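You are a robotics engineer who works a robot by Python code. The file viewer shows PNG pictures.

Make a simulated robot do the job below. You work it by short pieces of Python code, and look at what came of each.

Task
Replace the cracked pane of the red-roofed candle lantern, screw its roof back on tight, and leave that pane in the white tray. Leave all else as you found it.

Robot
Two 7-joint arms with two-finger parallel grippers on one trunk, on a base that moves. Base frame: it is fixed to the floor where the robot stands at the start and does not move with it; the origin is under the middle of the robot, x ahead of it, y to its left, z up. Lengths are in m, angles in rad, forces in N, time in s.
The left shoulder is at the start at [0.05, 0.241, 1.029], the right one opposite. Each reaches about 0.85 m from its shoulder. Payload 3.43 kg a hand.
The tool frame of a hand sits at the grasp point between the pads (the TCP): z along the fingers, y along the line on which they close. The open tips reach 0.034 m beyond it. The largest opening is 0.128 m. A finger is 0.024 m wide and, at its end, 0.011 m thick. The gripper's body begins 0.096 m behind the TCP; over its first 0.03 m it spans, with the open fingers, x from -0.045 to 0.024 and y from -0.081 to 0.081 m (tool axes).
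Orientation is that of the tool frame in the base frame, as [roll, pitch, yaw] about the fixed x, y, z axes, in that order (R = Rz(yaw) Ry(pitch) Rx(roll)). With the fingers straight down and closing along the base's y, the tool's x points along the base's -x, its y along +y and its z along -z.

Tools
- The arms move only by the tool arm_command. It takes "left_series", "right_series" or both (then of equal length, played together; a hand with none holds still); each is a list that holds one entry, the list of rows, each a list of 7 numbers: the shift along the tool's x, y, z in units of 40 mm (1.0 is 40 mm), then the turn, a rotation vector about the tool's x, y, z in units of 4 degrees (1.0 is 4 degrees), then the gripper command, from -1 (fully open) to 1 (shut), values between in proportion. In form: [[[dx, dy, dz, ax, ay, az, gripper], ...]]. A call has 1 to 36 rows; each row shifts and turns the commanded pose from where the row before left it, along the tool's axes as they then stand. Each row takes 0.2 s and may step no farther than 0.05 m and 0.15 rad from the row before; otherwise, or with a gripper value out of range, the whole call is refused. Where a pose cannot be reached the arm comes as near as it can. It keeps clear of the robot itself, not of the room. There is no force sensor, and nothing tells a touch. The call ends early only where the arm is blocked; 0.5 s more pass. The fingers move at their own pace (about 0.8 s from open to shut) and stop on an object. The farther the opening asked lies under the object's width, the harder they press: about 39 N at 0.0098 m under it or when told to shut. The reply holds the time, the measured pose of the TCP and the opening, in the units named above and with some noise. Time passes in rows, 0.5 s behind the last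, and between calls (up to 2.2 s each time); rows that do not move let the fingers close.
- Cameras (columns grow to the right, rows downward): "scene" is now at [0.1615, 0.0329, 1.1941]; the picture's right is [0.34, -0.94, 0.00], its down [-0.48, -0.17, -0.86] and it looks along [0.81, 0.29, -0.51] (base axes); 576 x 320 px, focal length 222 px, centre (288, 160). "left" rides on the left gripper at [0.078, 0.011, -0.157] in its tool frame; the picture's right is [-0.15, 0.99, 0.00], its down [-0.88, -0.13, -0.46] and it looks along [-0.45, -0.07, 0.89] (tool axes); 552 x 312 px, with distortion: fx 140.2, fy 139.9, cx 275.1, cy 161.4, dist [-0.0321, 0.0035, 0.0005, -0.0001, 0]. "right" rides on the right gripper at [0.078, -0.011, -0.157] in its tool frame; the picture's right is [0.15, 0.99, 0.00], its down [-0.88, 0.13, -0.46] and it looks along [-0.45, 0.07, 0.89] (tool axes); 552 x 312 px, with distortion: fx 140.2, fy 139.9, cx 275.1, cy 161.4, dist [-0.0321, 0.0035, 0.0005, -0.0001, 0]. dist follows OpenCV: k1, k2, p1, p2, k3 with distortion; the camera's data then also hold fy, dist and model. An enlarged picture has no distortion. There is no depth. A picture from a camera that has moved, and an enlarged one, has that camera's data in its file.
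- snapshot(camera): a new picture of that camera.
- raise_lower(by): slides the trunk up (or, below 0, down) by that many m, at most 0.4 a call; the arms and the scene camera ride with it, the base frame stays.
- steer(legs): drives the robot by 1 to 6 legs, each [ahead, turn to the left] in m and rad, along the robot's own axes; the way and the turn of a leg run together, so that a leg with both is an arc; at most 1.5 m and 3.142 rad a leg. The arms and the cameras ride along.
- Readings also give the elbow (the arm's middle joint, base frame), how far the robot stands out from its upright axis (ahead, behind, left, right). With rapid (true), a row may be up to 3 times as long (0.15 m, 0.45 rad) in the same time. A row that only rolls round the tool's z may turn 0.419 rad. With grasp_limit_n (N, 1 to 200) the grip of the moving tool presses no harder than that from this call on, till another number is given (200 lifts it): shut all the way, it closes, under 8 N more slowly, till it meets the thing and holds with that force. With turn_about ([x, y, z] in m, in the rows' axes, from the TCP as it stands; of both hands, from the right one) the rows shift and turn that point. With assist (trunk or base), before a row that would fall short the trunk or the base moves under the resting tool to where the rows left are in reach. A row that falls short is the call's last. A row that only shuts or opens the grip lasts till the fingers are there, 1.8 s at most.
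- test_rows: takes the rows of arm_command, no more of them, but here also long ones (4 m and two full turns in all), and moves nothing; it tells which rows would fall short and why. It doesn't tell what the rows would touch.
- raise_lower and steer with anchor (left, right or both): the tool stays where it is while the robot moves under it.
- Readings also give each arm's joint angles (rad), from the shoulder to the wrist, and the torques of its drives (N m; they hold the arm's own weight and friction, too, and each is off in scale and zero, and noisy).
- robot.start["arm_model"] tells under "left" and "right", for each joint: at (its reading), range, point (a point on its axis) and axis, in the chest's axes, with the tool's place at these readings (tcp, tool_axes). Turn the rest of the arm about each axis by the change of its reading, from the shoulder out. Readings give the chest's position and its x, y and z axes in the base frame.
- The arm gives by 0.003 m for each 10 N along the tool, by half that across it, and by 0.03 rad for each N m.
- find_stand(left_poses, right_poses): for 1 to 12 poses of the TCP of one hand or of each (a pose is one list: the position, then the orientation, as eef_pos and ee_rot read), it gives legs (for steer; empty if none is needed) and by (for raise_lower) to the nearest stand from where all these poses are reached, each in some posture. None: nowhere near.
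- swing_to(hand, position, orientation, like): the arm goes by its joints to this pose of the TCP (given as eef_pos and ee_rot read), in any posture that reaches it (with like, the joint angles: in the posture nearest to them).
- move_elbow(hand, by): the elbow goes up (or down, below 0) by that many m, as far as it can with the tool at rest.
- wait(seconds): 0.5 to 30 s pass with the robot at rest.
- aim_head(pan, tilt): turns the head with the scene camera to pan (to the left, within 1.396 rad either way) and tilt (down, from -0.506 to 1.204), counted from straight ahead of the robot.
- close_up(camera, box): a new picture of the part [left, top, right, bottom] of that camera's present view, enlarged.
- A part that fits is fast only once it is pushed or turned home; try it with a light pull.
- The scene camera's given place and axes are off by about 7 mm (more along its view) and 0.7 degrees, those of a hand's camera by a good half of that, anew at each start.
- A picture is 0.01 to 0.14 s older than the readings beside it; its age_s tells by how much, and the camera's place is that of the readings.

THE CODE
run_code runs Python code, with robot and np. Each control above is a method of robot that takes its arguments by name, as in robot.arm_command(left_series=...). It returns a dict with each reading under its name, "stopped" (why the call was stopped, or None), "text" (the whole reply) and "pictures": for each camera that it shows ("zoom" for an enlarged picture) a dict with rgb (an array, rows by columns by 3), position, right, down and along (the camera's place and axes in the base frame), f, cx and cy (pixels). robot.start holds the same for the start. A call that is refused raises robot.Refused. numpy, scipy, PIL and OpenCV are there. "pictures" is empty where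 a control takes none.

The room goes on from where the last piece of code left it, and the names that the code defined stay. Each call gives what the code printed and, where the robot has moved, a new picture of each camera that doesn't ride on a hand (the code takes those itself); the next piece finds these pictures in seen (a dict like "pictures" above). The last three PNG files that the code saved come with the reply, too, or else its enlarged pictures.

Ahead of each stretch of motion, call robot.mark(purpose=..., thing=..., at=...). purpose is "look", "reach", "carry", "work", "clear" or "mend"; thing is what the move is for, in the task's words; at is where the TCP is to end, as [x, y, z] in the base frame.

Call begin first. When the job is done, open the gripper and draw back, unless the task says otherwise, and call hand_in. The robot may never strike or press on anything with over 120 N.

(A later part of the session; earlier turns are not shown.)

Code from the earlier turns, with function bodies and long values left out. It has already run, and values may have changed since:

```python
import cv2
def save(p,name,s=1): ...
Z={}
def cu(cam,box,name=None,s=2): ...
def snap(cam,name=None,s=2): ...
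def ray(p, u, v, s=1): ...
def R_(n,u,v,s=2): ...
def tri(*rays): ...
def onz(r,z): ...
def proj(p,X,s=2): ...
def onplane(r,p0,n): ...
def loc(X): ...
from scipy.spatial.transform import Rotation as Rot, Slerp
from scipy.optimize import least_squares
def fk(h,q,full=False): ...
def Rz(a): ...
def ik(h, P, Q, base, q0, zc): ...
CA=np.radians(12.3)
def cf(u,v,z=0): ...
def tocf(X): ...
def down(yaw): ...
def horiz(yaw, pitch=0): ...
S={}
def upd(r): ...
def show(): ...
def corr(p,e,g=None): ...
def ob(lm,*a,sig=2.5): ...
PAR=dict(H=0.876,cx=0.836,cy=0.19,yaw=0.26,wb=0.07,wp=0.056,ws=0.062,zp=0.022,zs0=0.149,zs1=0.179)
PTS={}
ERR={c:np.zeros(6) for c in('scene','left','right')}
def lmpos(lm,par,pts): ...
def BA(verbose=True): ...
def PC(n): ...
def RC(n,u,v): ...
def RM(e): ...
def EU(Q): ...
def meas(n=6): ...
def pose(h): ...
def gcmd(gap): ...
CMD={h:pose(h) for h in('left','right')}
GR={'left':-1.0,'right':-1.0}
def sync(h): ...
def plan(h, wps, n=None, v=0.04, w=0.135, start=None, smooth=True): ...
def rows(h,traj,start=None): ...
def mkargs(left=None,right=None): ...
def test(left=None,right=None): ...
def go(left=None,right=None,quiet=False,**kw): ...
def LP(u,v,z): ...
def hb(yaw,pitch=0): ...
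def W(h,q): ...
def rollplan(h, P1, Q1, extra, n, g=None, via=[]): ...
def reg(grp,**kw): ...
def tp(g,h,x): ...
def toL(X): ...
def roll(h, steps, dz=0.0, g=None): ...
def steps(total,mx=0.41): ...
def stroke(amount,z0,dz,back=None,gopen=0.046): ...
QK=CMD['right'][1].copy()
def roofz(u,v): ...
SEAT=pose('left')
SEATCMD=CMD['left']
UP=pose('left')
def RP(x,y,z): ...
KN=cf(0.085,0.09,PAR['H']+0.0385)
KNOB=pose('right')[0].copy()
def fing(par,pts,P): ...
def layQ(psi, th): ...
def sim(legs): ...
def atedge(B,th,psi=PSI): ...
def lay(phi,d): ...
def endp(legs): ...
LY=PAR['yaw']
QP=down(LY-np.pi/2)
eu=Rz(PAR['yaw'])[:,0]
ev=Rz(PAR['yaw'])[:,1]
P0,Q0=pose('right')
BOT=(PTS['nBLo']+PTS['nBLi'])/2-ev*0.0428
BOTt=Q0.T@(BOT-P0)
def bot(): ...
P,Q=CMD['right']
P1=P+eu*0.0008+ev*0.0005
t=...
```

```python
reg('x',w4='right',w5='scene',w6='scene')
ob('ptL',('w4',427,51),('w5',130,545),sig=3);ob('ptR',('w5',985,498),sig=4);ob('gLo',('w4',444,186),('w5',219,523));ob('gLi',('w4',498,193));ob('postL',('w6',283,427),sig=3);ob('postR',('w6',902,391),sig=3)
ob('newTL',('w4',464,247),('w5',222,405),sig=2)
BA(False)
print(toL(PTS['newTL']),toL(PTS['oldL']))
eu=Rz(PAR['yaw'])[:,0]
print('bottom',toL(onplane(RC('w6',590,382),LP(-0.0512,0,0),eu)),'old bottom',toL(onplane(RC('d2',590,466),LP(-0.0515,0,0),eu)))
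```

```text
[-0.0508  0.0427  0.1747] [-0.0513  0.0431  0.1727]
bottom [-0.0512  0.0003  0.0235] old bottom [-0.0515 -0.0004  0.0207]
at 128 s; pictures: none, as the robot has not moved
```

```python
P,Q=CMD['right'];P1=P+[0,0,-0.003]
r=go(right=[(P+[0,0,-0.002],Q,1.0),(P1,Q,1.0)]);print(bot())
cu('scene',[250,190,330,235],'w6')
r=go(right=[(P1,Q,gcmd(0.016))])
cu('scene',[258,150,326,188],'w7');cu('right',[245,105,325,151],'w8')
```

```text
right at [0.7811 0.1829 1.065 ] err [ 0.0006 -0.      0.0029] rot err [0.0013 0.003  0.0002] gap 0.0025
   q [2.059, 0.457, -2.025, 1.546, -1.121, 1.379, -0.396] tq [13.17, -0.47, 5.32, -2.67, -0.06, -0.03, -0.02] elbow [0.7203, -0.1071, 1.3469]
[-0.0508  0.0007  0.0213]
right at [0.7819 0.1818 1.0618] err [ 0.0014 -0.0011 -0.0003] rot err [-0.0006  0.0025  0.0022] gap 0.0165
   q [2.058, 0.456, -2.025, 1.545, -1.121, 1.377, -0.396] tq [14.19, 0.67, 5.85, -2.4, 0.07, -0.03, 0.01] elbow [0.7203, -0.1071, 1.3469]
at 130 s; pictures: scene, w6.png, w7.png, w8.png
```

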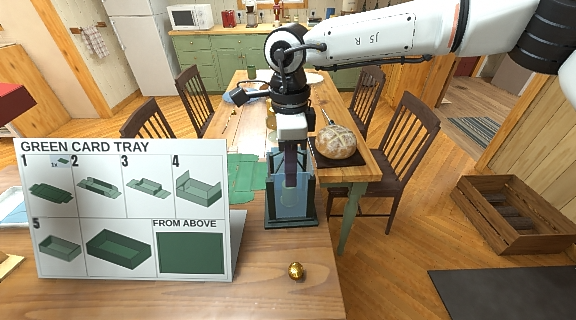

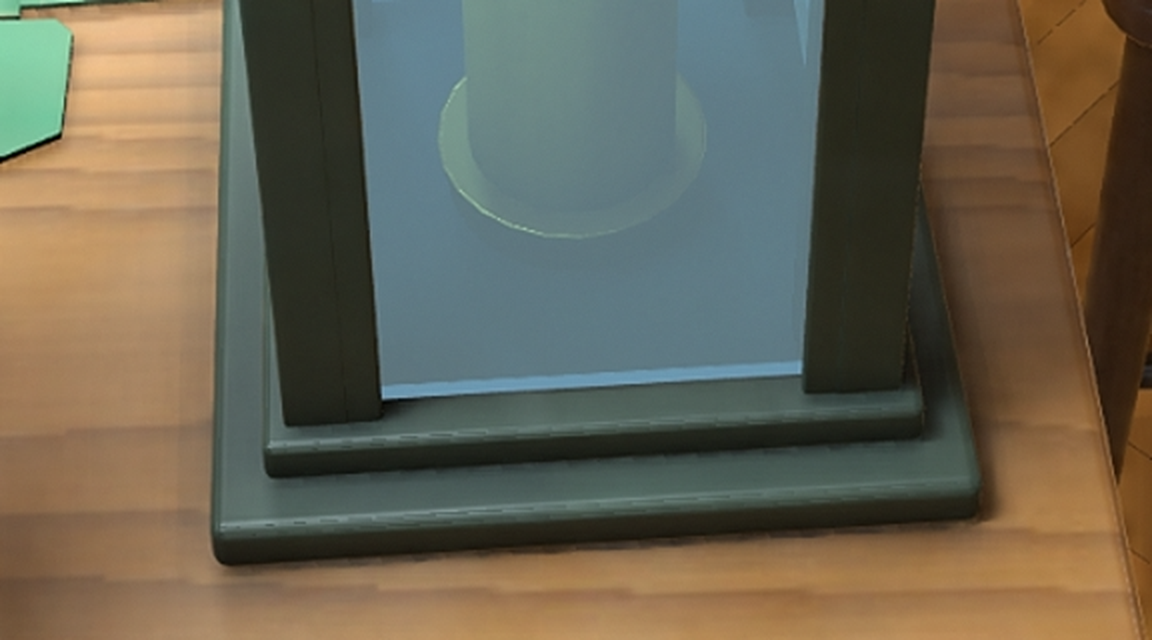

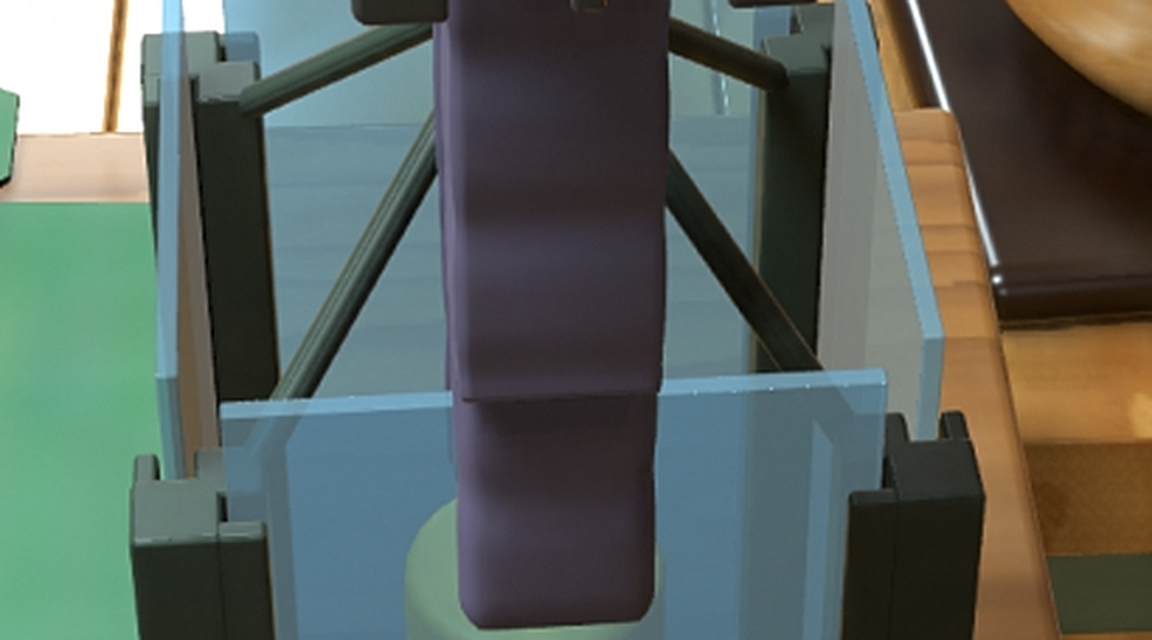

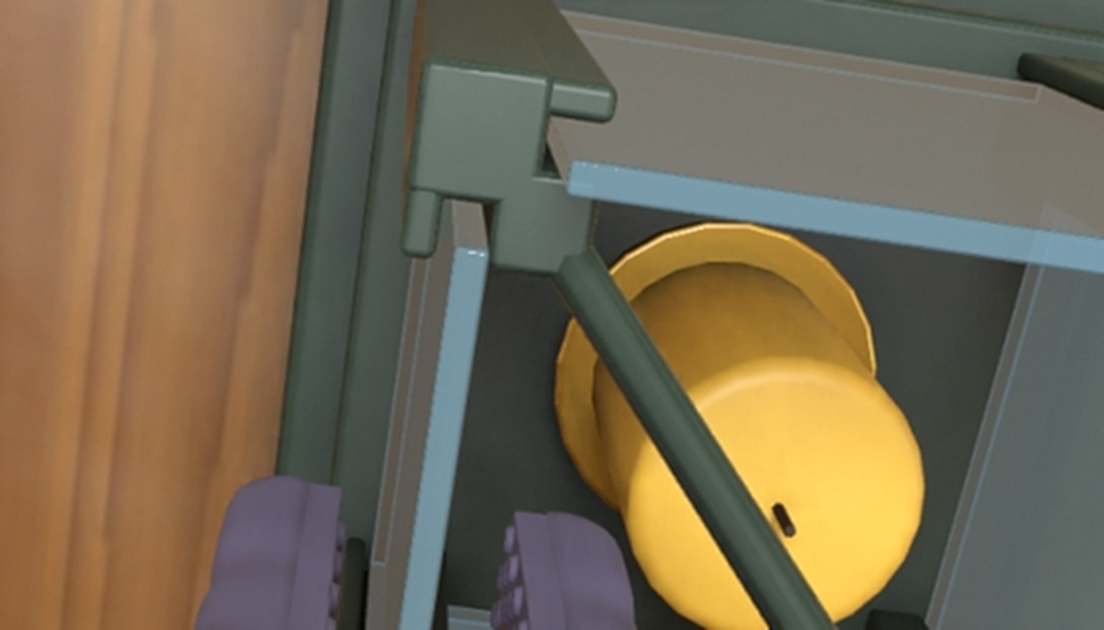

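```python
k1=onz(RC('w3',71,386),PAR['H']+0.017);k2=onz(RC('m1',209,298),PAR['H']+0.017);print(k1,k2,KN,KNOB)
OFF=np.array([0.0013,-0.0008,0.0])   # mean of (read - commanded) since the last sync
P,Q=CMD['right']
KT=np.array([0.651,0.1475,PAR['H']+0.0392])-OFF
QK0=QP@Rz(-0.5)
t=plan('right',[(P+[0,0,0.04]-eu*0.004,Q,gcmd(0.018)),(P+[0,0,0.055]-eu*0.06,Q@Rz(-0.1),gcmd(0.035)),(KT+[0,0,0.09],Q@Rz(-0.4),gcmd(0.056)),(KT,QK0,gcmd(0.056))],n=13)
for P,Q,g in t: print(toL(P+Q[:,2]*0.034).round(3),round((1-g)*.064,3))
test(right=t)
robot.mark(purpose='reach',thing='roof knob',at=[float(x) for x in KT])
r=go(right=t,grasp_limit_n=200)
cu('right',[215,100,345,190],'y1');cu('scene',[250,120,330,235],'y2')
```

```text
[0.6504 0.1495 0.8977] [0.6502 0.1498 0.8977] [0.6509 0.146  0.9195] [0.6502 0.147  0.9195]
[-0.051  0.001  0.164] 0.017
[-0.054  0.001  0.187] 0.018
[-0.075  0.001  0.197] 0.026
[-0.106  0.001  0.202] 0.034
[-0.127  0.001  0.197] 0.038
[-0.148  0.     0.18 ] 0.043
[-0.166 -0.     0.154] 0.047
[-0.18  -0.001  0.125] 0.051
[-0.186 -0.001  0.098] 0.056
[-0.186 -0.001  0.073] 0.056
[-0.186 -0.001  0.047] 0.056
[-0.186 -0.001  0.019] 0.056
[-0.186 -0.001  0.005] 0.056
right_series 13 max step 0.03185811483043082 0.06089413779887327
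every row is in reach
right at [0.6511 0.1464 0.9198] err [ 0.0014 -0.0019 -0.0001] rot err [-0.0011 -0.0002 -0.0008] gap 0.0554
   q [1.888, 0.456, -2.154, 2.061, -1.504, 1.058, -0.333] tq [11.9, 0.05, 5.31, -0.77, 0.11, 0.09, -0.05] elbow [0.7375, -0.0989, 1.3034]
at 133 s; pictures: scene, y1.png, y2.png
```

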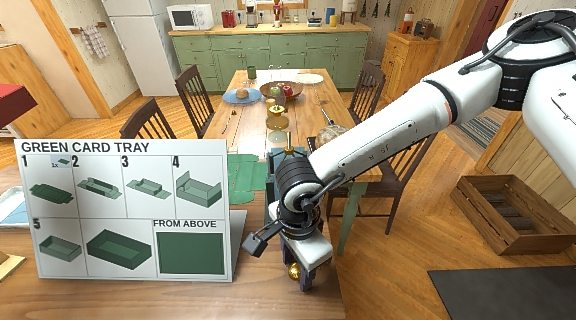

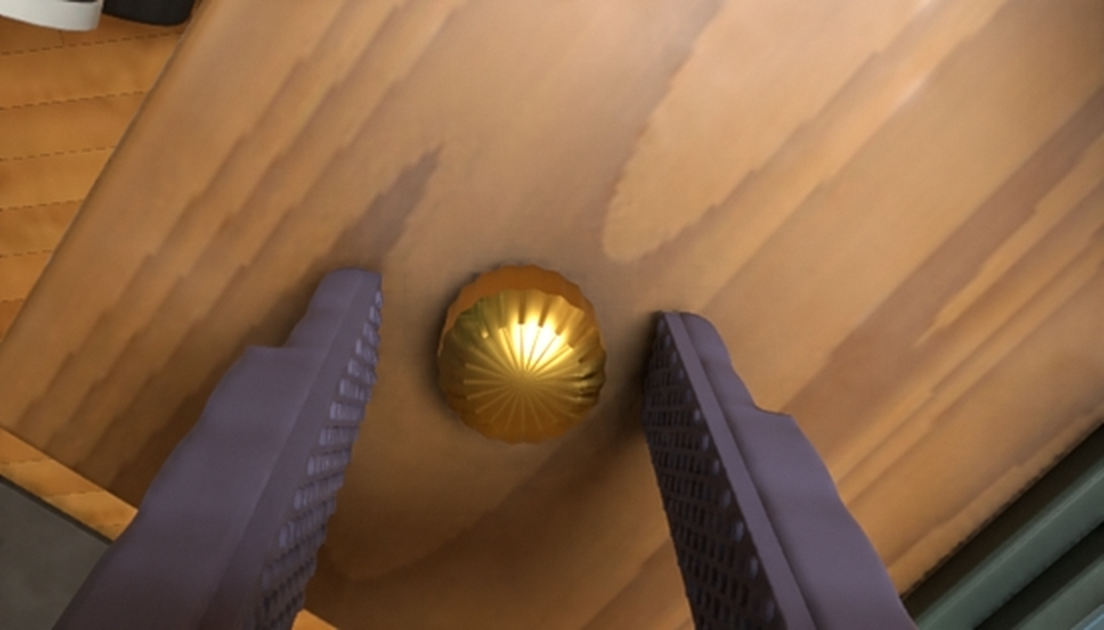

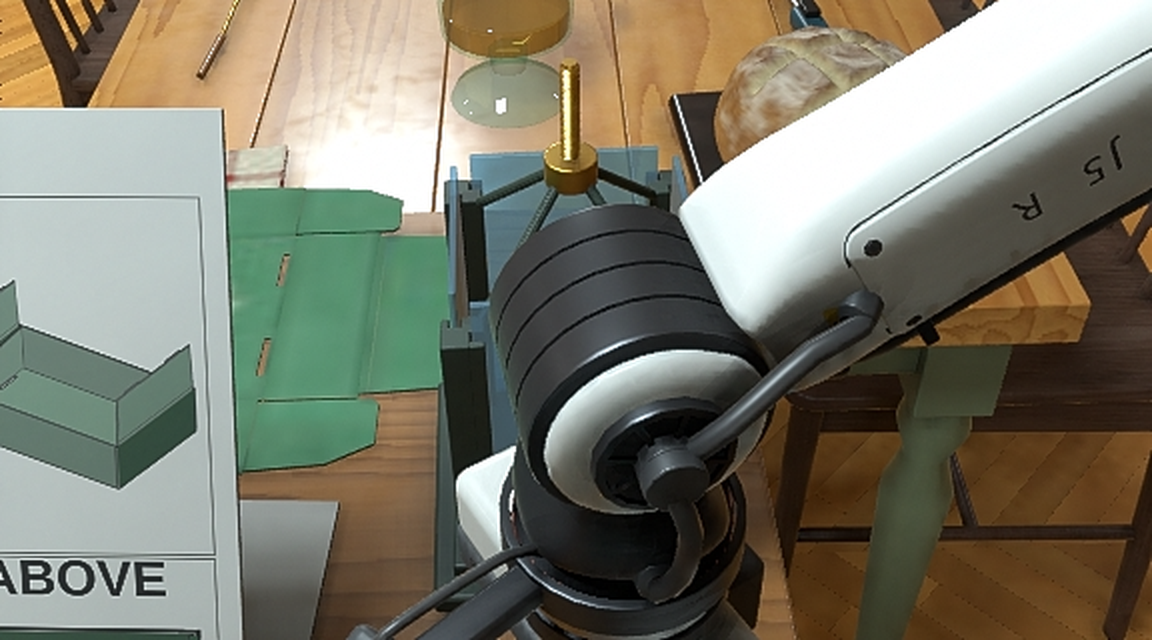

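```python
P,Q=CMD['right'];P1=P+Q@[0.0009,0.0007,0]
r=go(right=[(P1,Q,gcmd(0.045)),(P1,Q,1.0)])
cu('right',[215,100,345,190],'y3')
print(UP[0],SEAT[0],SEATCMD[0],S['left_eef_pos'],CMD['left'][0])
if 0.029<S['right_finger_gap']<0.034:
    WAIT=(cf(0.21,-0.135,1.17),QK@Rz(0.57))
    tr=plan('right',[(P1+[0,0,0.05],Q),(cf(0.10,0.0,1.08),Q@Rz(-0.5)),WAIT],n=14)
    QC=SEATCMD[1];PU=SEATCMD[0]+[0,0,0.125]
    tl=[(CMD['left'][0],CMD['left'][1],1.0)]*5+plan('left',[(PU+[0,0,0.045]+Rz(CA)@[-0.02,0.06,0],hb(LY+0.02,0.1)),(PU+[0,0,0.012],QC),(PU,QC)],n=15)
    for P,Q,g in tl[5:]: print(tocf(P).round(3))
    tx=robot.test_rows(**mkargs(left=tl,right=tr))['text'];print(tx)
    if 'every row' in tx:
        robot.mark(purpose='carry',thing='red roof back over the lantern, roof knob ready',at=[float(x) for x in PU])
        r=go(left=tl,right=tr)
        cu('left',[150,0,390,135],'z1');snap('right','z2');save(Z['j2'],'zref.png',2)
```

```text
right at [0.6506 0.1487 0.9204] err [ 0.001  -0.0007  0.0005] rot err [-0.0025  0.0012 -0.0008] gap 0.0306
   q [1.887, 0.452, -2.152, 2.056, -1.503, 1.059, -0.335] tq [12.36, 0.25, 5.19, -0.49, 0.06, -0.1, -0.01] elbow [0.7363, -0.1018, 1.2996]
[0.8097 0.19   1.2283] [0.8095 0.189  1.1046] [0.8096 0.1893 1.1035] [0.5859, 0.6, 1.3048] [0.586  0.6    1.3048]
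[0.123 0.529 1.305]
[0.132 0.493 1.304]
[0.142 0.457 1.303]
[0.151 0.422 1.302]
[0.161 0.388 1.3  ]
[0.17  0.354 1.298]
[0.18  0.321 1.295]
[0.19  0.288 1.292]
[0.199 0.256 1.288]
[0.209 0.224 1.284]
[0.219 0.193 1.279]
[0.228 0.162 1.274]
[0.24  0.126 1.264]
[0.249 0.099 1.244]
[0.249 0.098 1.229]
every row is in reach
left at [0.809  0.19   1.2279] err [-0.0006  0.0007 -0.0006] rot err [-0.0034  0.0009 -0.0006] gap 0.0463
   q [2.096, -0.101, -1.883, 1.815, 0.525, -1.456, 2.007] tq [13.4, 4.91, 5.7, -3.25, -1.36, -0.68, -0.06] elbow [0.4766, 0.3897, 1.3737]
right at [ 0.8221 -0.0486  1.1712] err [ 0.0012 -0.0014  0.0012] rot err [-0.0018 -0.0035 -0.0008] gap 0.0306
   q [2.265, 1.082, -1.881, 1.703, -1.216, 1.836, -2.295] tq [10.38, -4.71, 6.24, -1.86, 0.07, -0.02, 0.02] elbow [0.6731, -0.2957, 1.3216]
at 138 s; pictures: scene, z1.png, z2.png, zref.png
```

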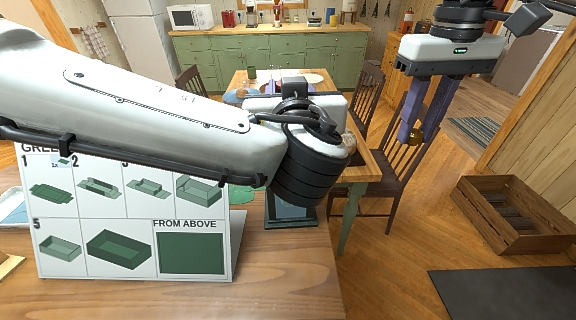

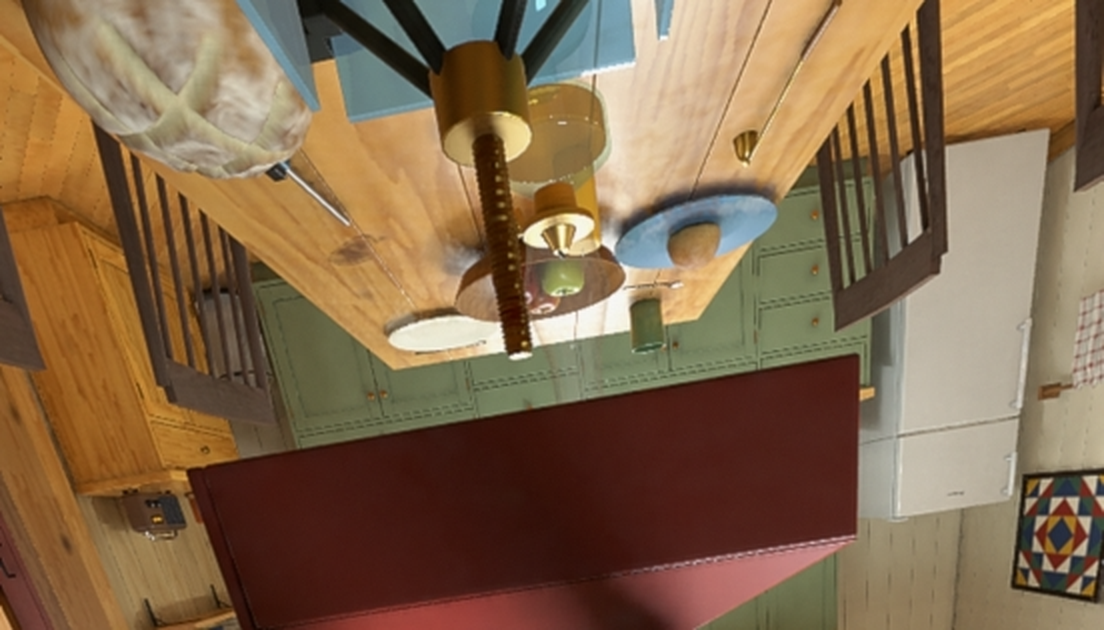

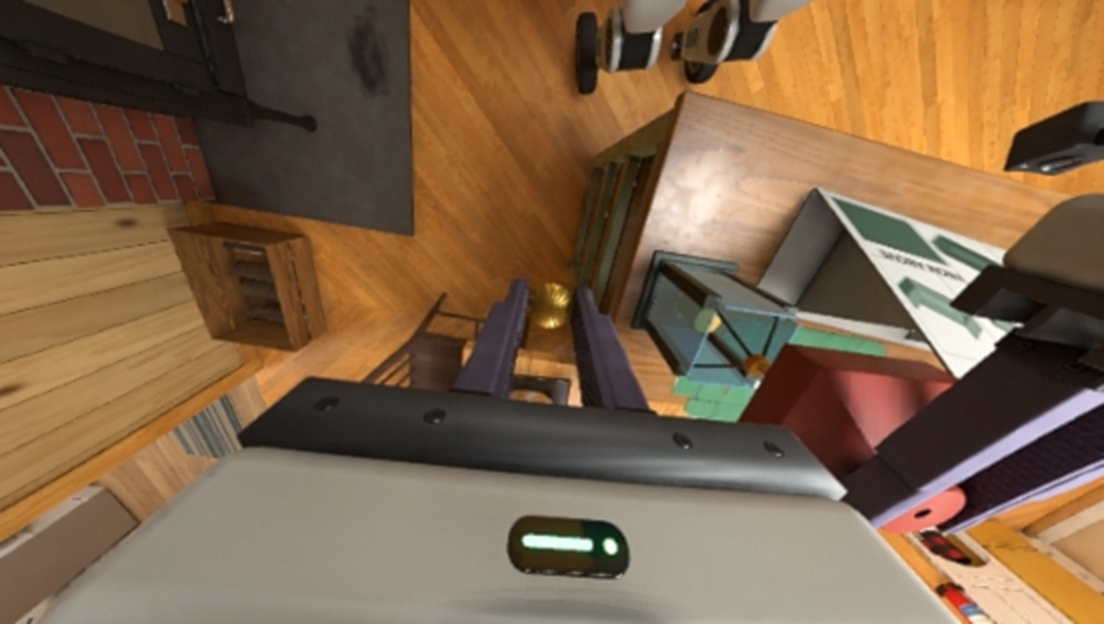

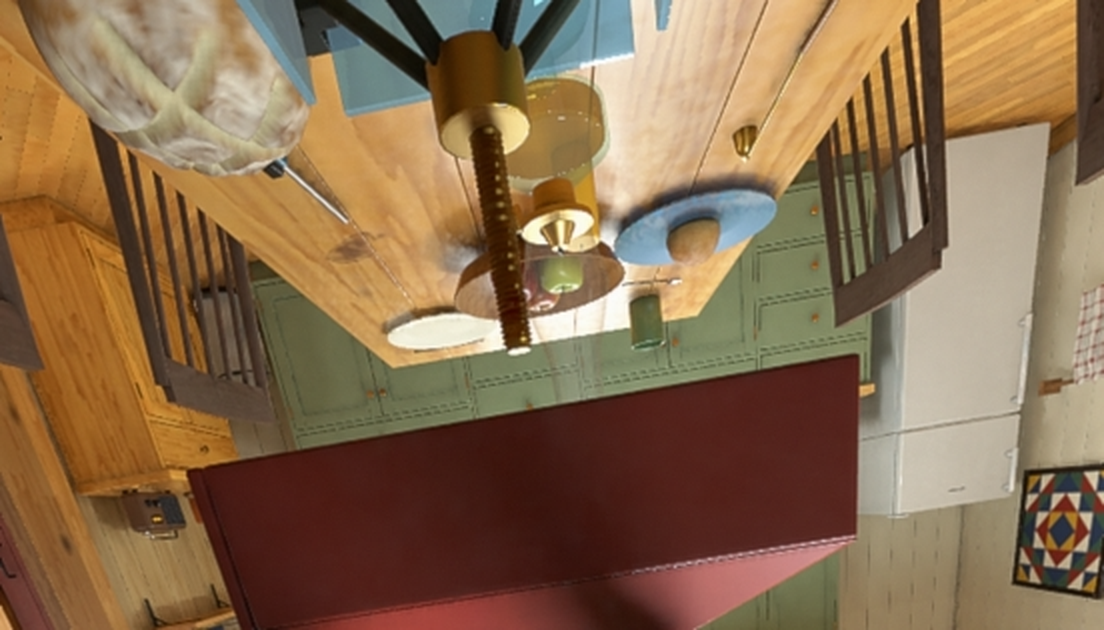

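```python
def gray(p): return cv2.cvtColor(np.asarray(p['rgb']).astype(np.uint8),cv2.COLOR_RGB2GRAY)
def relpose(ref,new,pts):
    A=corr(Z[ref],ERR['left']);g0=cv2.resize(gray(Z[ref]),None,fx=2,fy=2,interpolation=cv2.INTER_CUBIC);g1=cv2.resize(gray(Z[new]),None,fx=2,fy=2,interpolation=cv2.INTER_CUBIC)
    p0=np.array([p[:2] for p in pts],np.float32)
    p1,st,er=cv2.calcOpticalFlowPyrLK(g0,g1,p0,None,winSize=(21,21),maxLevel=2)
    X=[]
    for (u,v,kind,val) in pts:
        r=ray(A,u,v,2)
        X.append(onz(r,val) if kind=='z' else onplane(r,LP(val,0,0),eu))
    def f(e):
        Bc=corr(A,e);return np.concatenate([proj(Bc,x)-p for x,p in zip(X,p1)])
    s=least_squares(f,np.zeros(6),x_scale=.001,loss='soft_l1',f_scale=.5)
    print('flow',(p1-p0).round(1).tolist());print('res',s.fun.reshape(-1,2).round(1).tolist())
    Bc=corr(A,s.x)
    def T(c): return np.array(c['position']),np.array([c['right'],c['down'],c['along']]).T
    (pa,Ra),(pb,Rb)=T(A),T(Bc)
    return lambda Xw: pb+Rb@Ra.T@(Xw-pa)-Xw, Rot.from_matrix(Rb@Ra.T).as_rotvec()
pts=[(519,348,'u',0),(450,150,'u',0),(522,120,'u',-0.003),(490,34,'u',-0.009),(430,66,'u',-0.003),(345,113,'u',0.0485),(634,52,'u',0.0485),(313,102,'u',0.043),(662,27,'u',0.043),
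     (745,140,'z',0.78),(693,240,'z',0.80),(647,320,'z',0.82),(272,168,'z',0.78),(390,335,'z',0.77),(840,320,'u',0.9),(940,250,'u',0.5),(815,212,'u',2.9),(815,315,'u',2.9),(382,395,'u',2.9),(1050,385,'u',2.4),(155,512,'u',2.0),(1020,470,'u',2.4),(957,490,'u',2.5)]
disp,rv=relpose('j2','z1',pts)
RL=Rz(PAR['yaw'])
print('hole shift (u,v,z)',RL.T@disp(LP(0,0,0.2295+0.125)),'skirt centre',RL.T@disp(LP(0,0,0.149+0.125)),'rot',RL.T@rv)
```

```text
flow [[1.2999999523162842, 4.900000095367432], [2.799999952316284, 7.599999904632568], [1.899999976158142, 8.600000381469727], [2.5999999046325684, 9.899999618530273], [3.0999999046325684, 8.699999809265137], [3.200000047683716, 6.599999904632568], [1.2000000476837158, 8.699999809265137], [4.0, 6.599999904632568], [0.699999988079071, 5.5], [0.5, 5.0], [1.399999976158142, 4.699999809265137], [1.5, 2.5999999046325684], [2.5999999046325684, 2.799999952316284], [1.5, 1.899999976158142], [-0.5, 4.099999904632568], [-0.5, 5.400000095367432], [-0.10000000149011612, 4.900000095367432], [0.4000000059604645, 4.199999809265137], [0.5, 1.5], [-1.5, 4.699999809265137], [0.30000001192092896, 0.10000000149011612], [-0.8999999761581421, 3.9000000953674316], [-0.5, 3.9000000953674316]]
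res [[-0.2, 0.2], [-0.3, -0.2], [0.1, -0.3], [0.1, -0.1], [0.1, 0.0], [0.3, -0.2], [-0.1, 0.1], [-0.2, -0.1], [0.2, 3.9], [0.2, 0.2], [-0.7, -0.7], [-0.9, 0.7], [-0.1, -0.1], [-0.2, 0.1], [0.3, 0.2], [-0.3, 0.1], [0.5, -0.4], [-0.2, -0.3], [0.3, 0.1], [0.6, -0.1], [0.2, 0.2], [0.0, 0.2], [-0.2, -0.1]]
hole shift (u,v,z) [-0.0008  0.0004 -0.0009] skirt centre [-0.0011  0.0001 -0.0009] rot [-0.0039  0.0029  0.0002]
at 138 s; pictures: none, as the robot has not moved
```

```python
P,Q=CMD['left'];Q1=Rot.from_rotvec(RL@[0.003,0,0]).as_matrix()@Q
P1=P+RL@[0.0007,-0.0004,0]
robot.mark(purpose='carry',thing='red roof onto the lantern',at=[float(x) for x in SEATCMD[0]])
r=go(left=plan('left',[(P1+[0,0,-0.075],Q1)],n=6))
cu('left',[150,0,390,135],'z3');save(Z['seatL2'],'zref.png',2);cu('right',[330,120,480,260],'z4')
```

```text
left at [0.8096 0.1884 1.1525] err [-0.0008 -0.0007 -0.001 ] rot err [ 0.0024 -0.0008  0.0031] gap 0.0463
   q [1.976, -0.178, -2.026, 1.805, 0.403, -1.506, 2.138] tq [13.06, 3.7, 5.43, -2.49, -1.32, -0.79, -0.06] elbow [0.4986, 0.3742, 1.3374]
at 140 s; pictures: scene, z3.png, zref.png, z4.png
```

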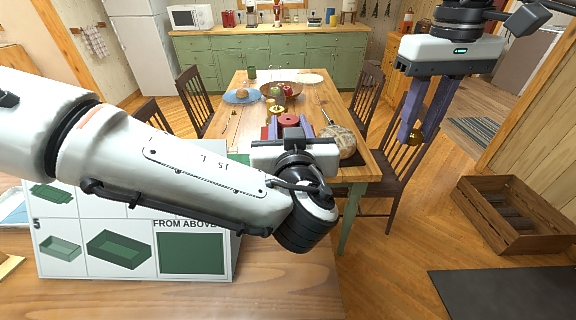

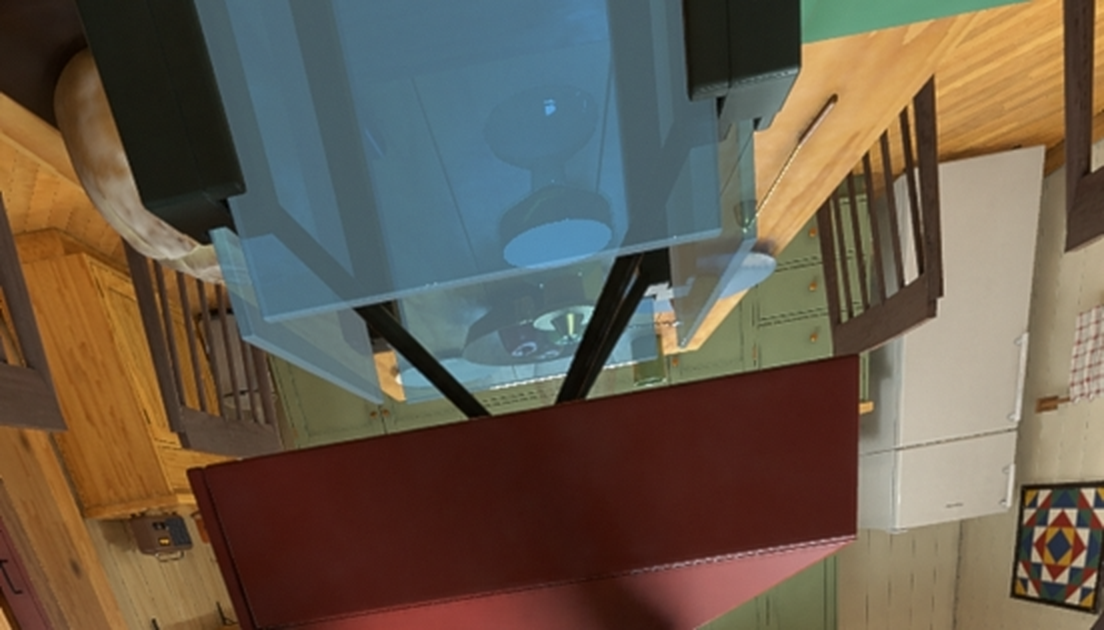

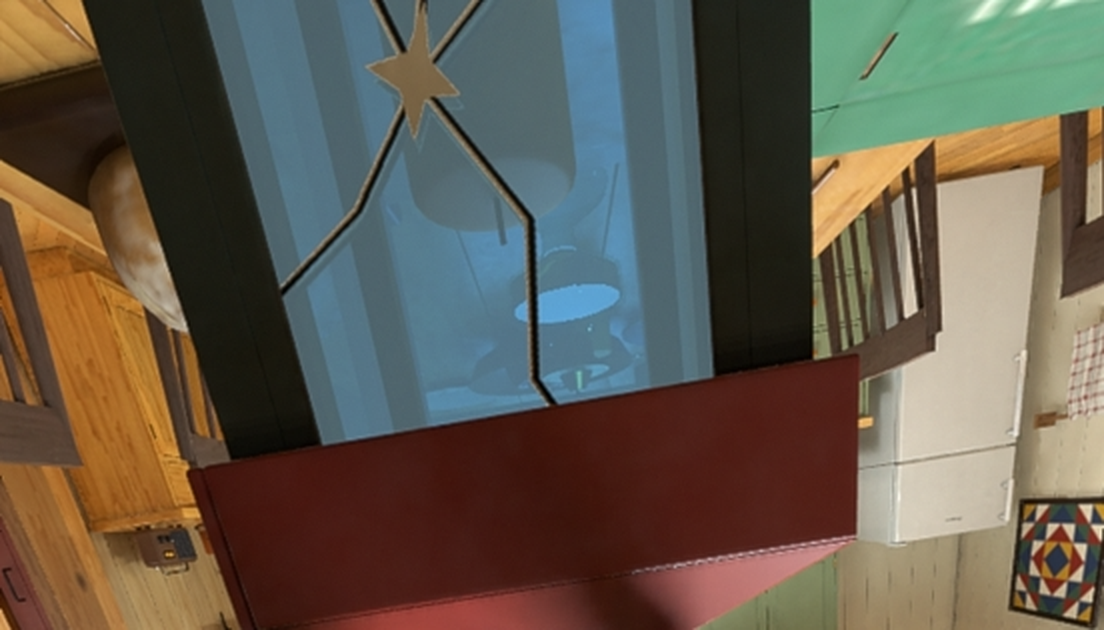

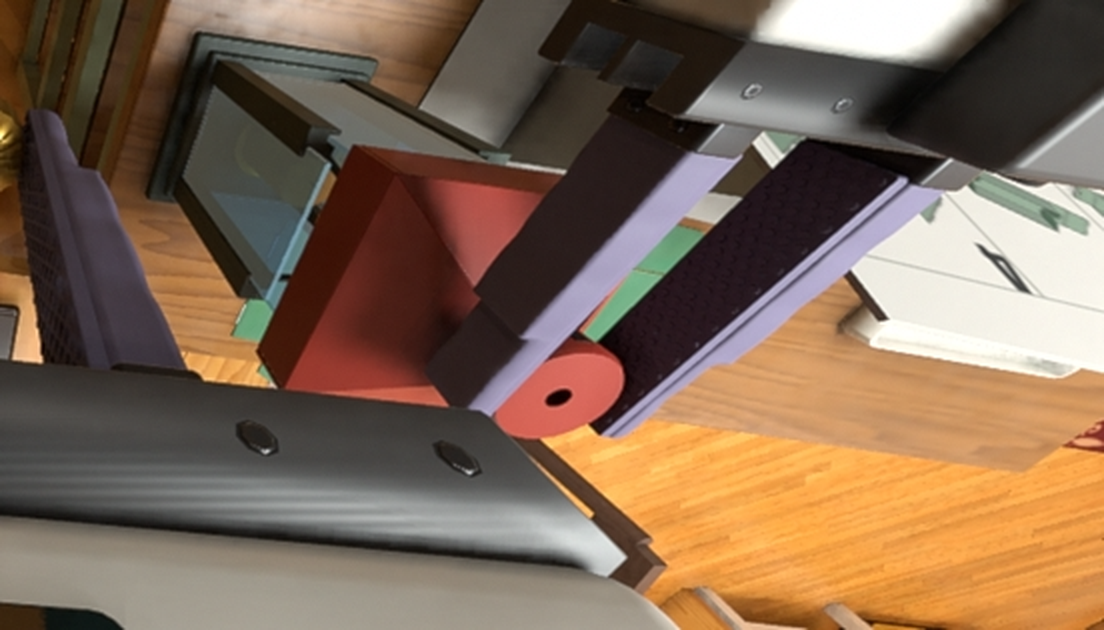

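```python
def edge(name,x0,y0,x1,y1,ys,w=5):
    g=np.asarray(Z[name]['rgb']).astype(float).sum(2);out=[]
    for y in ys:
        yy=int(round((y+.5)/2-.5));xc=((x0+(x1-x0)*(y-y0)/(y1-y0))+.5)/2-.5;xi=int(round(xc))
        row=g[yy,xi-w:xi+w+1];d=np.abs(np.diff(row));k=d.argmax();lo,hi=max(0,k-1),min(len(d),k+2)
        x=xi-w+.5+(np.arange(lo,hi)*d[lo:hi]).sum()/d[lo:hi].sum();out.append(((x+.5)*2-.5,(yy+.5)*2-.5))
    return out
def postfit(new,edges_new,lift,far):
    A=corr(Z['seatL2'],ERR['left'])
    refE=[edge('seatL2',74,0,231,461,range(160,420,12)),edge('seatL2',203,0,322,444,range(10,270,12)),edge('seatL2',692,0,716,375,range(10,360,12)),edge('seatL2',810,0,813,358,range(10,240,12))]
    L=[np.median([onplane(ray(A,u,v,2),LP(-0.0555,0,0),eu)[:2] for u,v in e],0) for e in refE]
    g0=cv2.resize(gray(Z['seatL2']),None,fx=2,fy=2,interpolation=cv2.INTER_CUBIC);g1=cv2.resize(gray(Z[new]),None,fx=2,fy=2,interpolation=cv2.INTER_CUBIC)
    p0=np.array([p[:2] for p in far],np.float32);p1,st,er=cv2.calcOpticalFlowPyrLK(g0,g1,p0,None,winSize=(25,25),maxLevel=3)
    X=[onplane(ray(A,u,v,2),LP(d,0,0),eu) for u,v,d in far]
    def cam(e):
        c=dict(A);Rm=Rot.from_rotvec(e[3:]).as_matrix();c['position']=A['position']+e[:3]
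        for k in('right','down','along'): c[k]=Rm@A[k]
        return c
    def res(c,E):
        r=[]
        for l,e in zip(L,E):
            for u,v in e:
                x=onplane(ray(c,u,v,2),LP(-0.0555,0,0),eu);r.append((x[:2]-l)@ev[:2]/0.0002)
        return r
    def f(e):
        c=cam(e);return np.r_[res(c,edges_new),np.concatenate([(proj(c,x)-p)/.5 for x,p in zip(X,p1)]),(e[2]-lift)/.001]
    s=least_squares(f,[0,0,lift,0,0,0],x_scale=.001,loss='soft_l1');e=s.x
    print('far res',(s.fun[-1-2*len(X):-1]*.5).round(1),'edge rms',np.std(s.fun[:-1-2*len(X)]))
    Rm=Rot.from_rotvec(e[3:]).as_matrix()
    for nm,z in(('hole',0.2295),('skirt',0.149)):
        x=LP(0,0,z);print(nm,RL.T@(A['position']+e[:3]+Rm@(x-A['position'])-x))
    print('rot',RL.T@e[3:])
far=[(165,548,2.0),(1020,499,2.4),(953,520,2.5),(865,423,2.9),(1046,421,2.4),(1016,490,2.5),(1041,170,2.5),(100,520,2.0),(1060,560,2.4),(900,465,2.5)]
postfit('z3',[edge('z3',71,0,141,205,range(60,196,8)),edge('z3',197,0,245,190,range(6,180,8)),edge('z3',683,0,690,99,range(4,92,6)),edge('z3',800,0,801,70,range(4,62,4))],0.049,far)
```

```text
far res [ -0.2  -0.4   0.5  -0.7 975.3 237.6  -0.4   1.9  -0.2  -0.4   0.4  -0.3
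   0.1  -0.1  -4.1   0.4   0.1   0.3  -0.8   0.1] edge rms 0.144903969821925
hole [-0.0006  0.0009  0.0488]
skirt [-0.0006  0.0011  0.0488]
rot [ 0.0028 -0.0002 -0.0005]
at 140 s; pictures: none, as the robot has not moved
```

```python
P,Q=CMD['left'];P1=P+RL@[0.0005,-0.0008,0]
t=[(P1+[0,0,-dz],Q,1.0) for dz in(0.003,0.008,0.013,0.018,0.023,0.028,0.032,0.035)]
r=go(left=t)
cu('scene',[250,100,330,145],'z5');cu('left',[150,0,390,135],'z6');cu('right',[330,120,480,260],'z4')
```

```text
left at [0.811  0.1874 1.1189] err [-0.0001 -0.0011  0.0004] rot err [ 0.0024 -0.0008  0.0031] gap 0.0463
   q [1.878, -0.195, -2.061, 1.775, 0.321, -1.534, 2.149] tq [12.97, 2.73, 5.37, -2.38, -1.38, -0.89, -0.01] elbow [0.506, 0.374, 1.3031]
at 142 s; pictures: scene, z5.png, z6.png, z4.png
```

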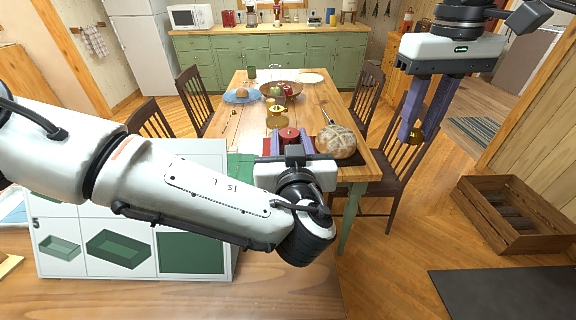

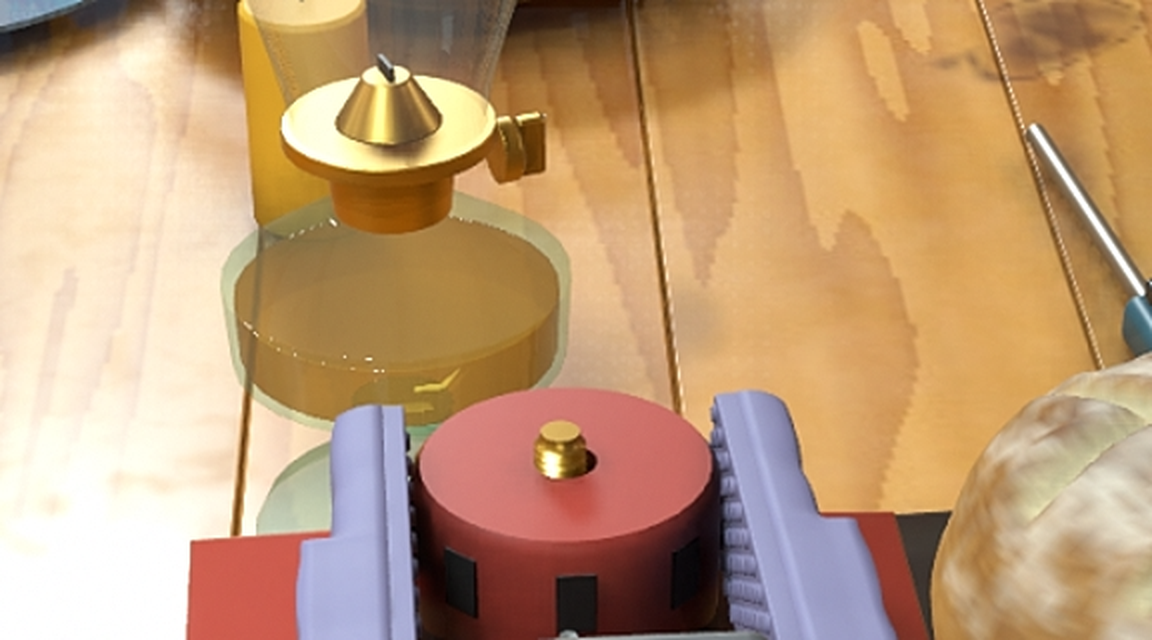

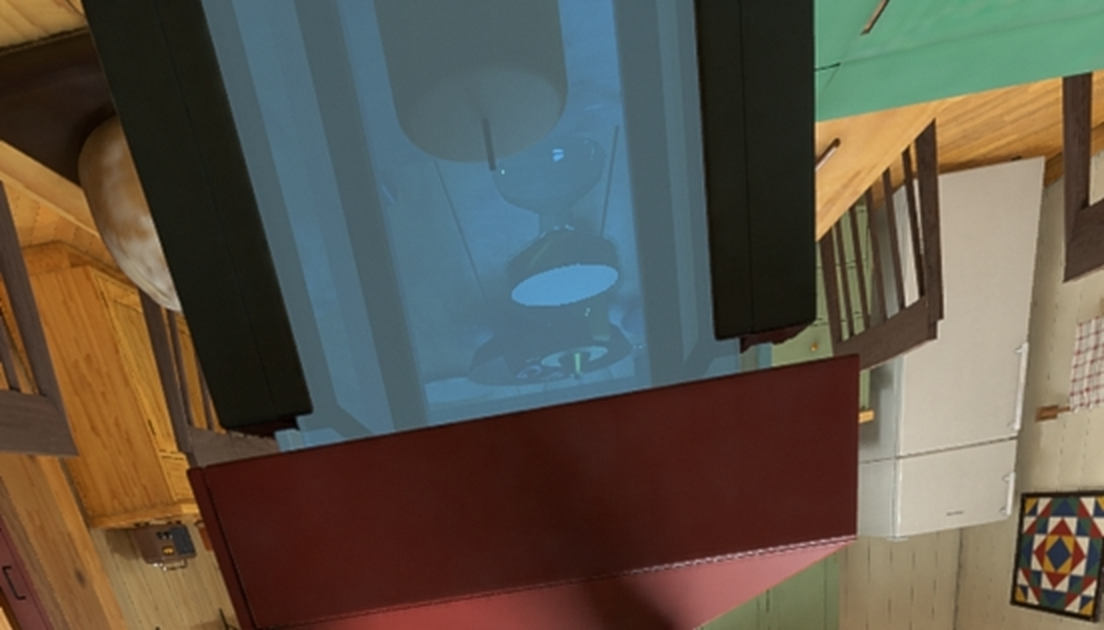

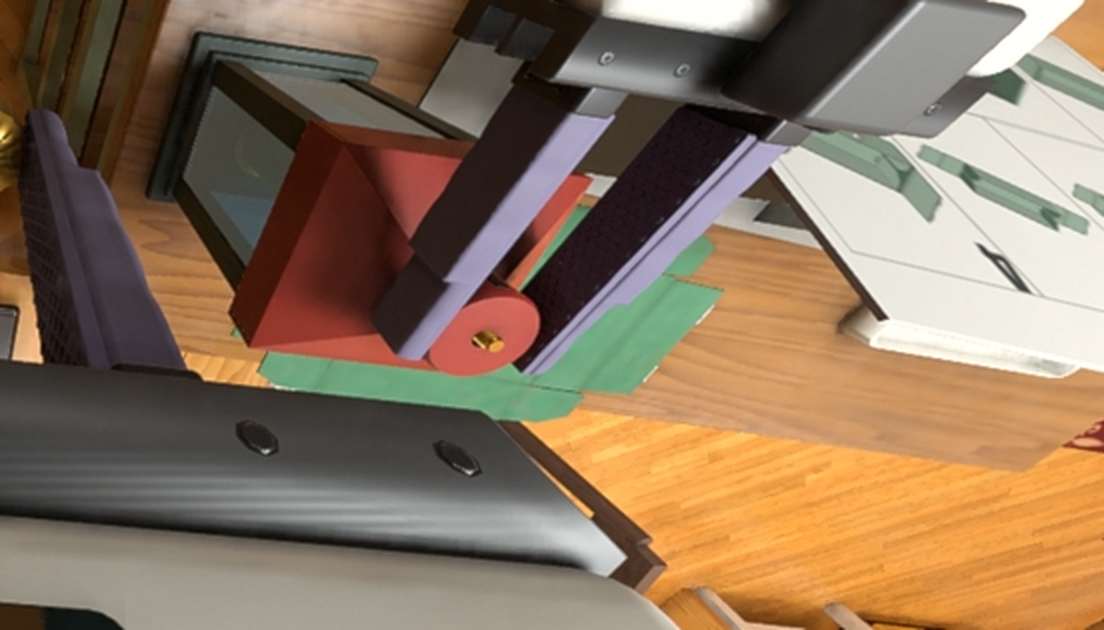

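```python
P,Q=CMD['left'];P1=P+RL@[-0.0002,0.0007,0]
t=[(P1+[0,0,-dz],Q,1.0) for dz in(0.002,0.006,0.010,0.013,0.0155)]
r=go(left=t)
cu('scene',[250,110,330,155],'z5');cu('left',[150,0,390,135],'z6')
postfit('z6',[edge('z6',75,0,231,461,range(160,420,12)),edge('z6',203,0,322,444,range(10,270,12)),edge('z6',692,0,716,375,range(10,360,12)),edge('z6',810,0,813,358,range(10,240,12))],0.0,far)
print(edge('z6',203,0,322,444,[100]))
```

```text
left at [0.81   0.188  1.1056] err [-0.0007 -0.0011  0.0026] rot err [ 0.0023 -0.0008  0.0011] gap 0.0463
   q [1.845, -0.206, -2.084, 1.761, 0.295, -1.541, 2.162] tq [12.55, 2.39, 5.05, -2.1, -1.21, -0.73, 0.0] elbow [0.5112, 0.371, 1.2913]
far res [-0.1 -0.2 -0.1 -0.  -0.1  0.   0.3 -0.2  0.2 -0.  -0.  -0.1 -0.   0.2
 -0.2  0.2 -0.1  0.1  0.4  0.1] edge rms 0.9912947986353565
hole [ 0.0002 -0.0007  0.0005]
skirt [ 0.0004 -0.0004  0.0005]
rot [ 0.0036 -0.0024 -0.0008]
[(np.float64(228.98181818181817), 100.5)]
at 143 s; pictures: scene, z5.png, z6.png
```

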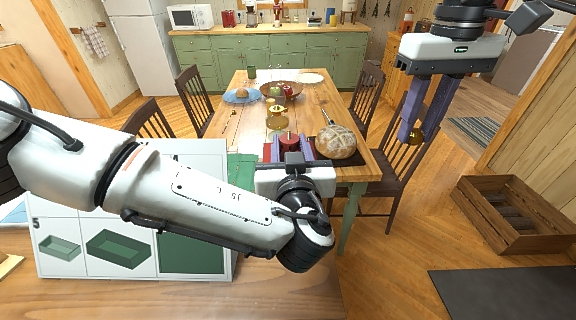

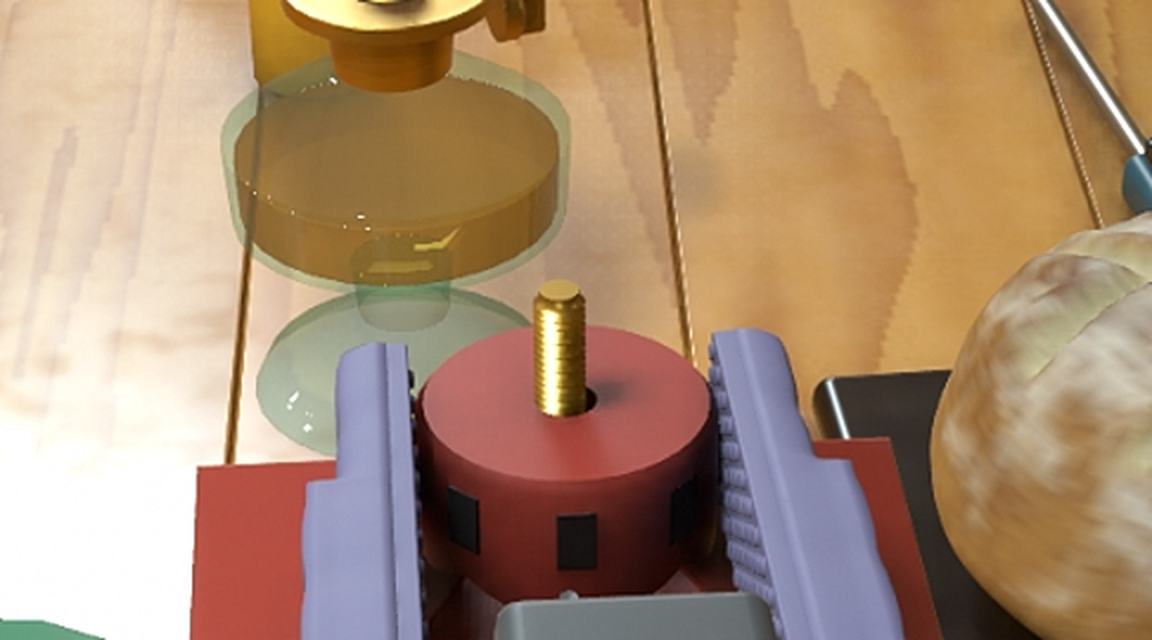

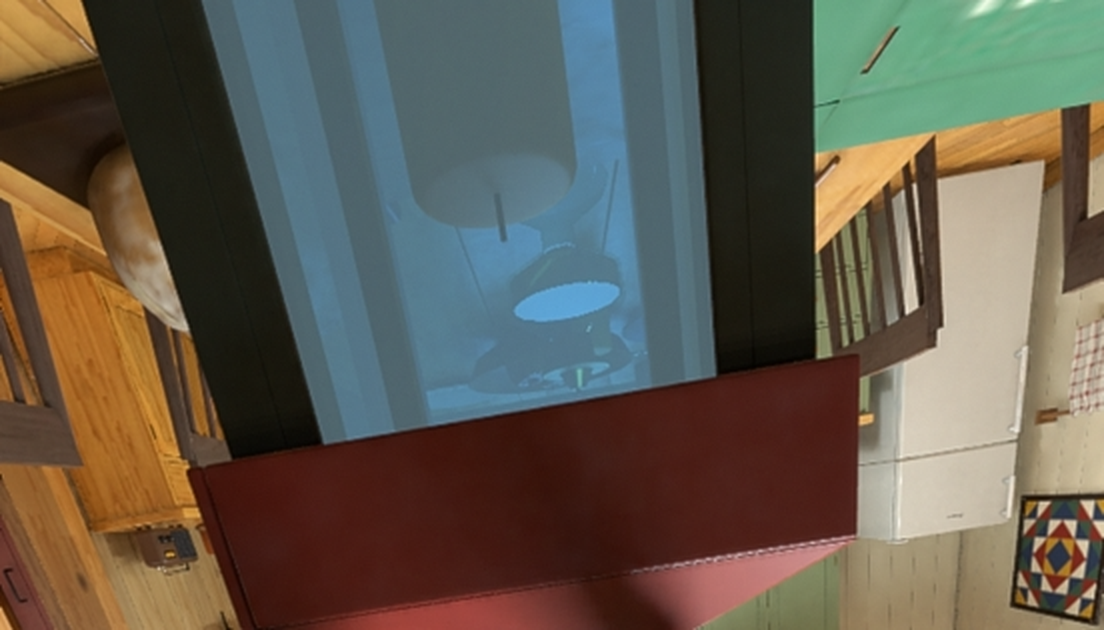

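```python
P,Q=CMD['left'];Pl=P+[0,0,-0.0005]
OFFL=np.array([-0.0005,-0.0007,0.0003])
QH=hb(LY,0.5);PH=LP(-0.064,0,0.10)
tl=[(Pl,Q,gcmd(0.07))]*2;GR['left']=gcmd(0.07)
tl+=plan('left',[(LP(-0.085,0,0.234)-OFFL,hb(LY,0.2),gcmd(0.09)),(LP(-0.115,0,0.19)-OFFL,hb(LY,0.33),-1.0),(LP(-0.112,0,0.127)-OFFL,hb(LY,0.48),-1.0),(PH-OFFL,QH,-1.0)],n=12,start=(Pl,Q))
for P,Q,g in tl: print(toL(P+Q[:,2]*.034).round(3),round((1-g)*.064,3))
OFF=np.array([0.0012,-0.0012,0.0003])
PHOV=LP(0.0003,0,0.312)-OFF
tr=[(CMD['right'][0],CMD['right'][1],1.0)]*3+plan('right',[(LP(-0.01,-0.07,0.318),QK@Rz(0.2)),(PHOV,QK)],n=11)
tx=robot.test_rows(**mkargs(left=tl,right=tr))['text'];print(tx)
if 'every row' in tx:
    robot.mark(purpose='carry',thing='roof knob onto the stud (left hand steadies the lantern)',at=[float(x) for x in PHOV])
    r=go(left=tl,right=tr)
    cu('right',[215,100,345,190],'A1');cu('scene',[240,100,348,160],'A2');snap('left','A3')
```

```text
[ 0.014 -0.001  0.218] 0.07
[ 0.014 -0.001  0.218] 0.07
[ 0.001 -0.     0.223] 0.073
[-0.022  0.     0.227] 0.08
[-0.042  0.     0.227] 0.086
[-0.058  0.001  0.224] 0.097
[-0.074  0.001  0.204] 0.112
[-0.082  0.001  0.179] 0.128
[-0.082  0.001  0.155] 0.128
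[-0.082  0.001  0.13 ] 0.128
[-0.081  0.001  0.11 ] 0.128
[-0.07   0.001  0.097] 0.128
[-0.047  0.001  0.087] 0.128
[-0.034  0.001  0.083] 0.128
every row is in reach
left at [0.7661 0.1766 0.9815] err [-0.002  -0.0028  0.0011] rot err [ 0.0036 -0.0014 -0.0016] gap 0.1275
   q [1.66, -0.176, -2.063, 1.773, 0.482, -1.433, 2.079] tq [12.83, 1.94, 5.62, -0.46, -0.96, -0.53, 0.02] elbow [0.5153, 0.3842, 1.2402]
right at [0.8306 0.1961 1.1932] err [0.0018 0.0004 0.0008] rot err [-0.0011  0.0032 -0.0008] gap 0.0306
   q [2.072, 0.333, -1.782, 1.073, -1.134, 1.763, -2.752] tq [15.52, 0.69, 5.29, -2.42, 0.07, 0.08, -0.06] elbow [0.7099, -0.0733, 1.3634]
at 147 s; pictures: scene, A1.png, A2.png, A3.png
```

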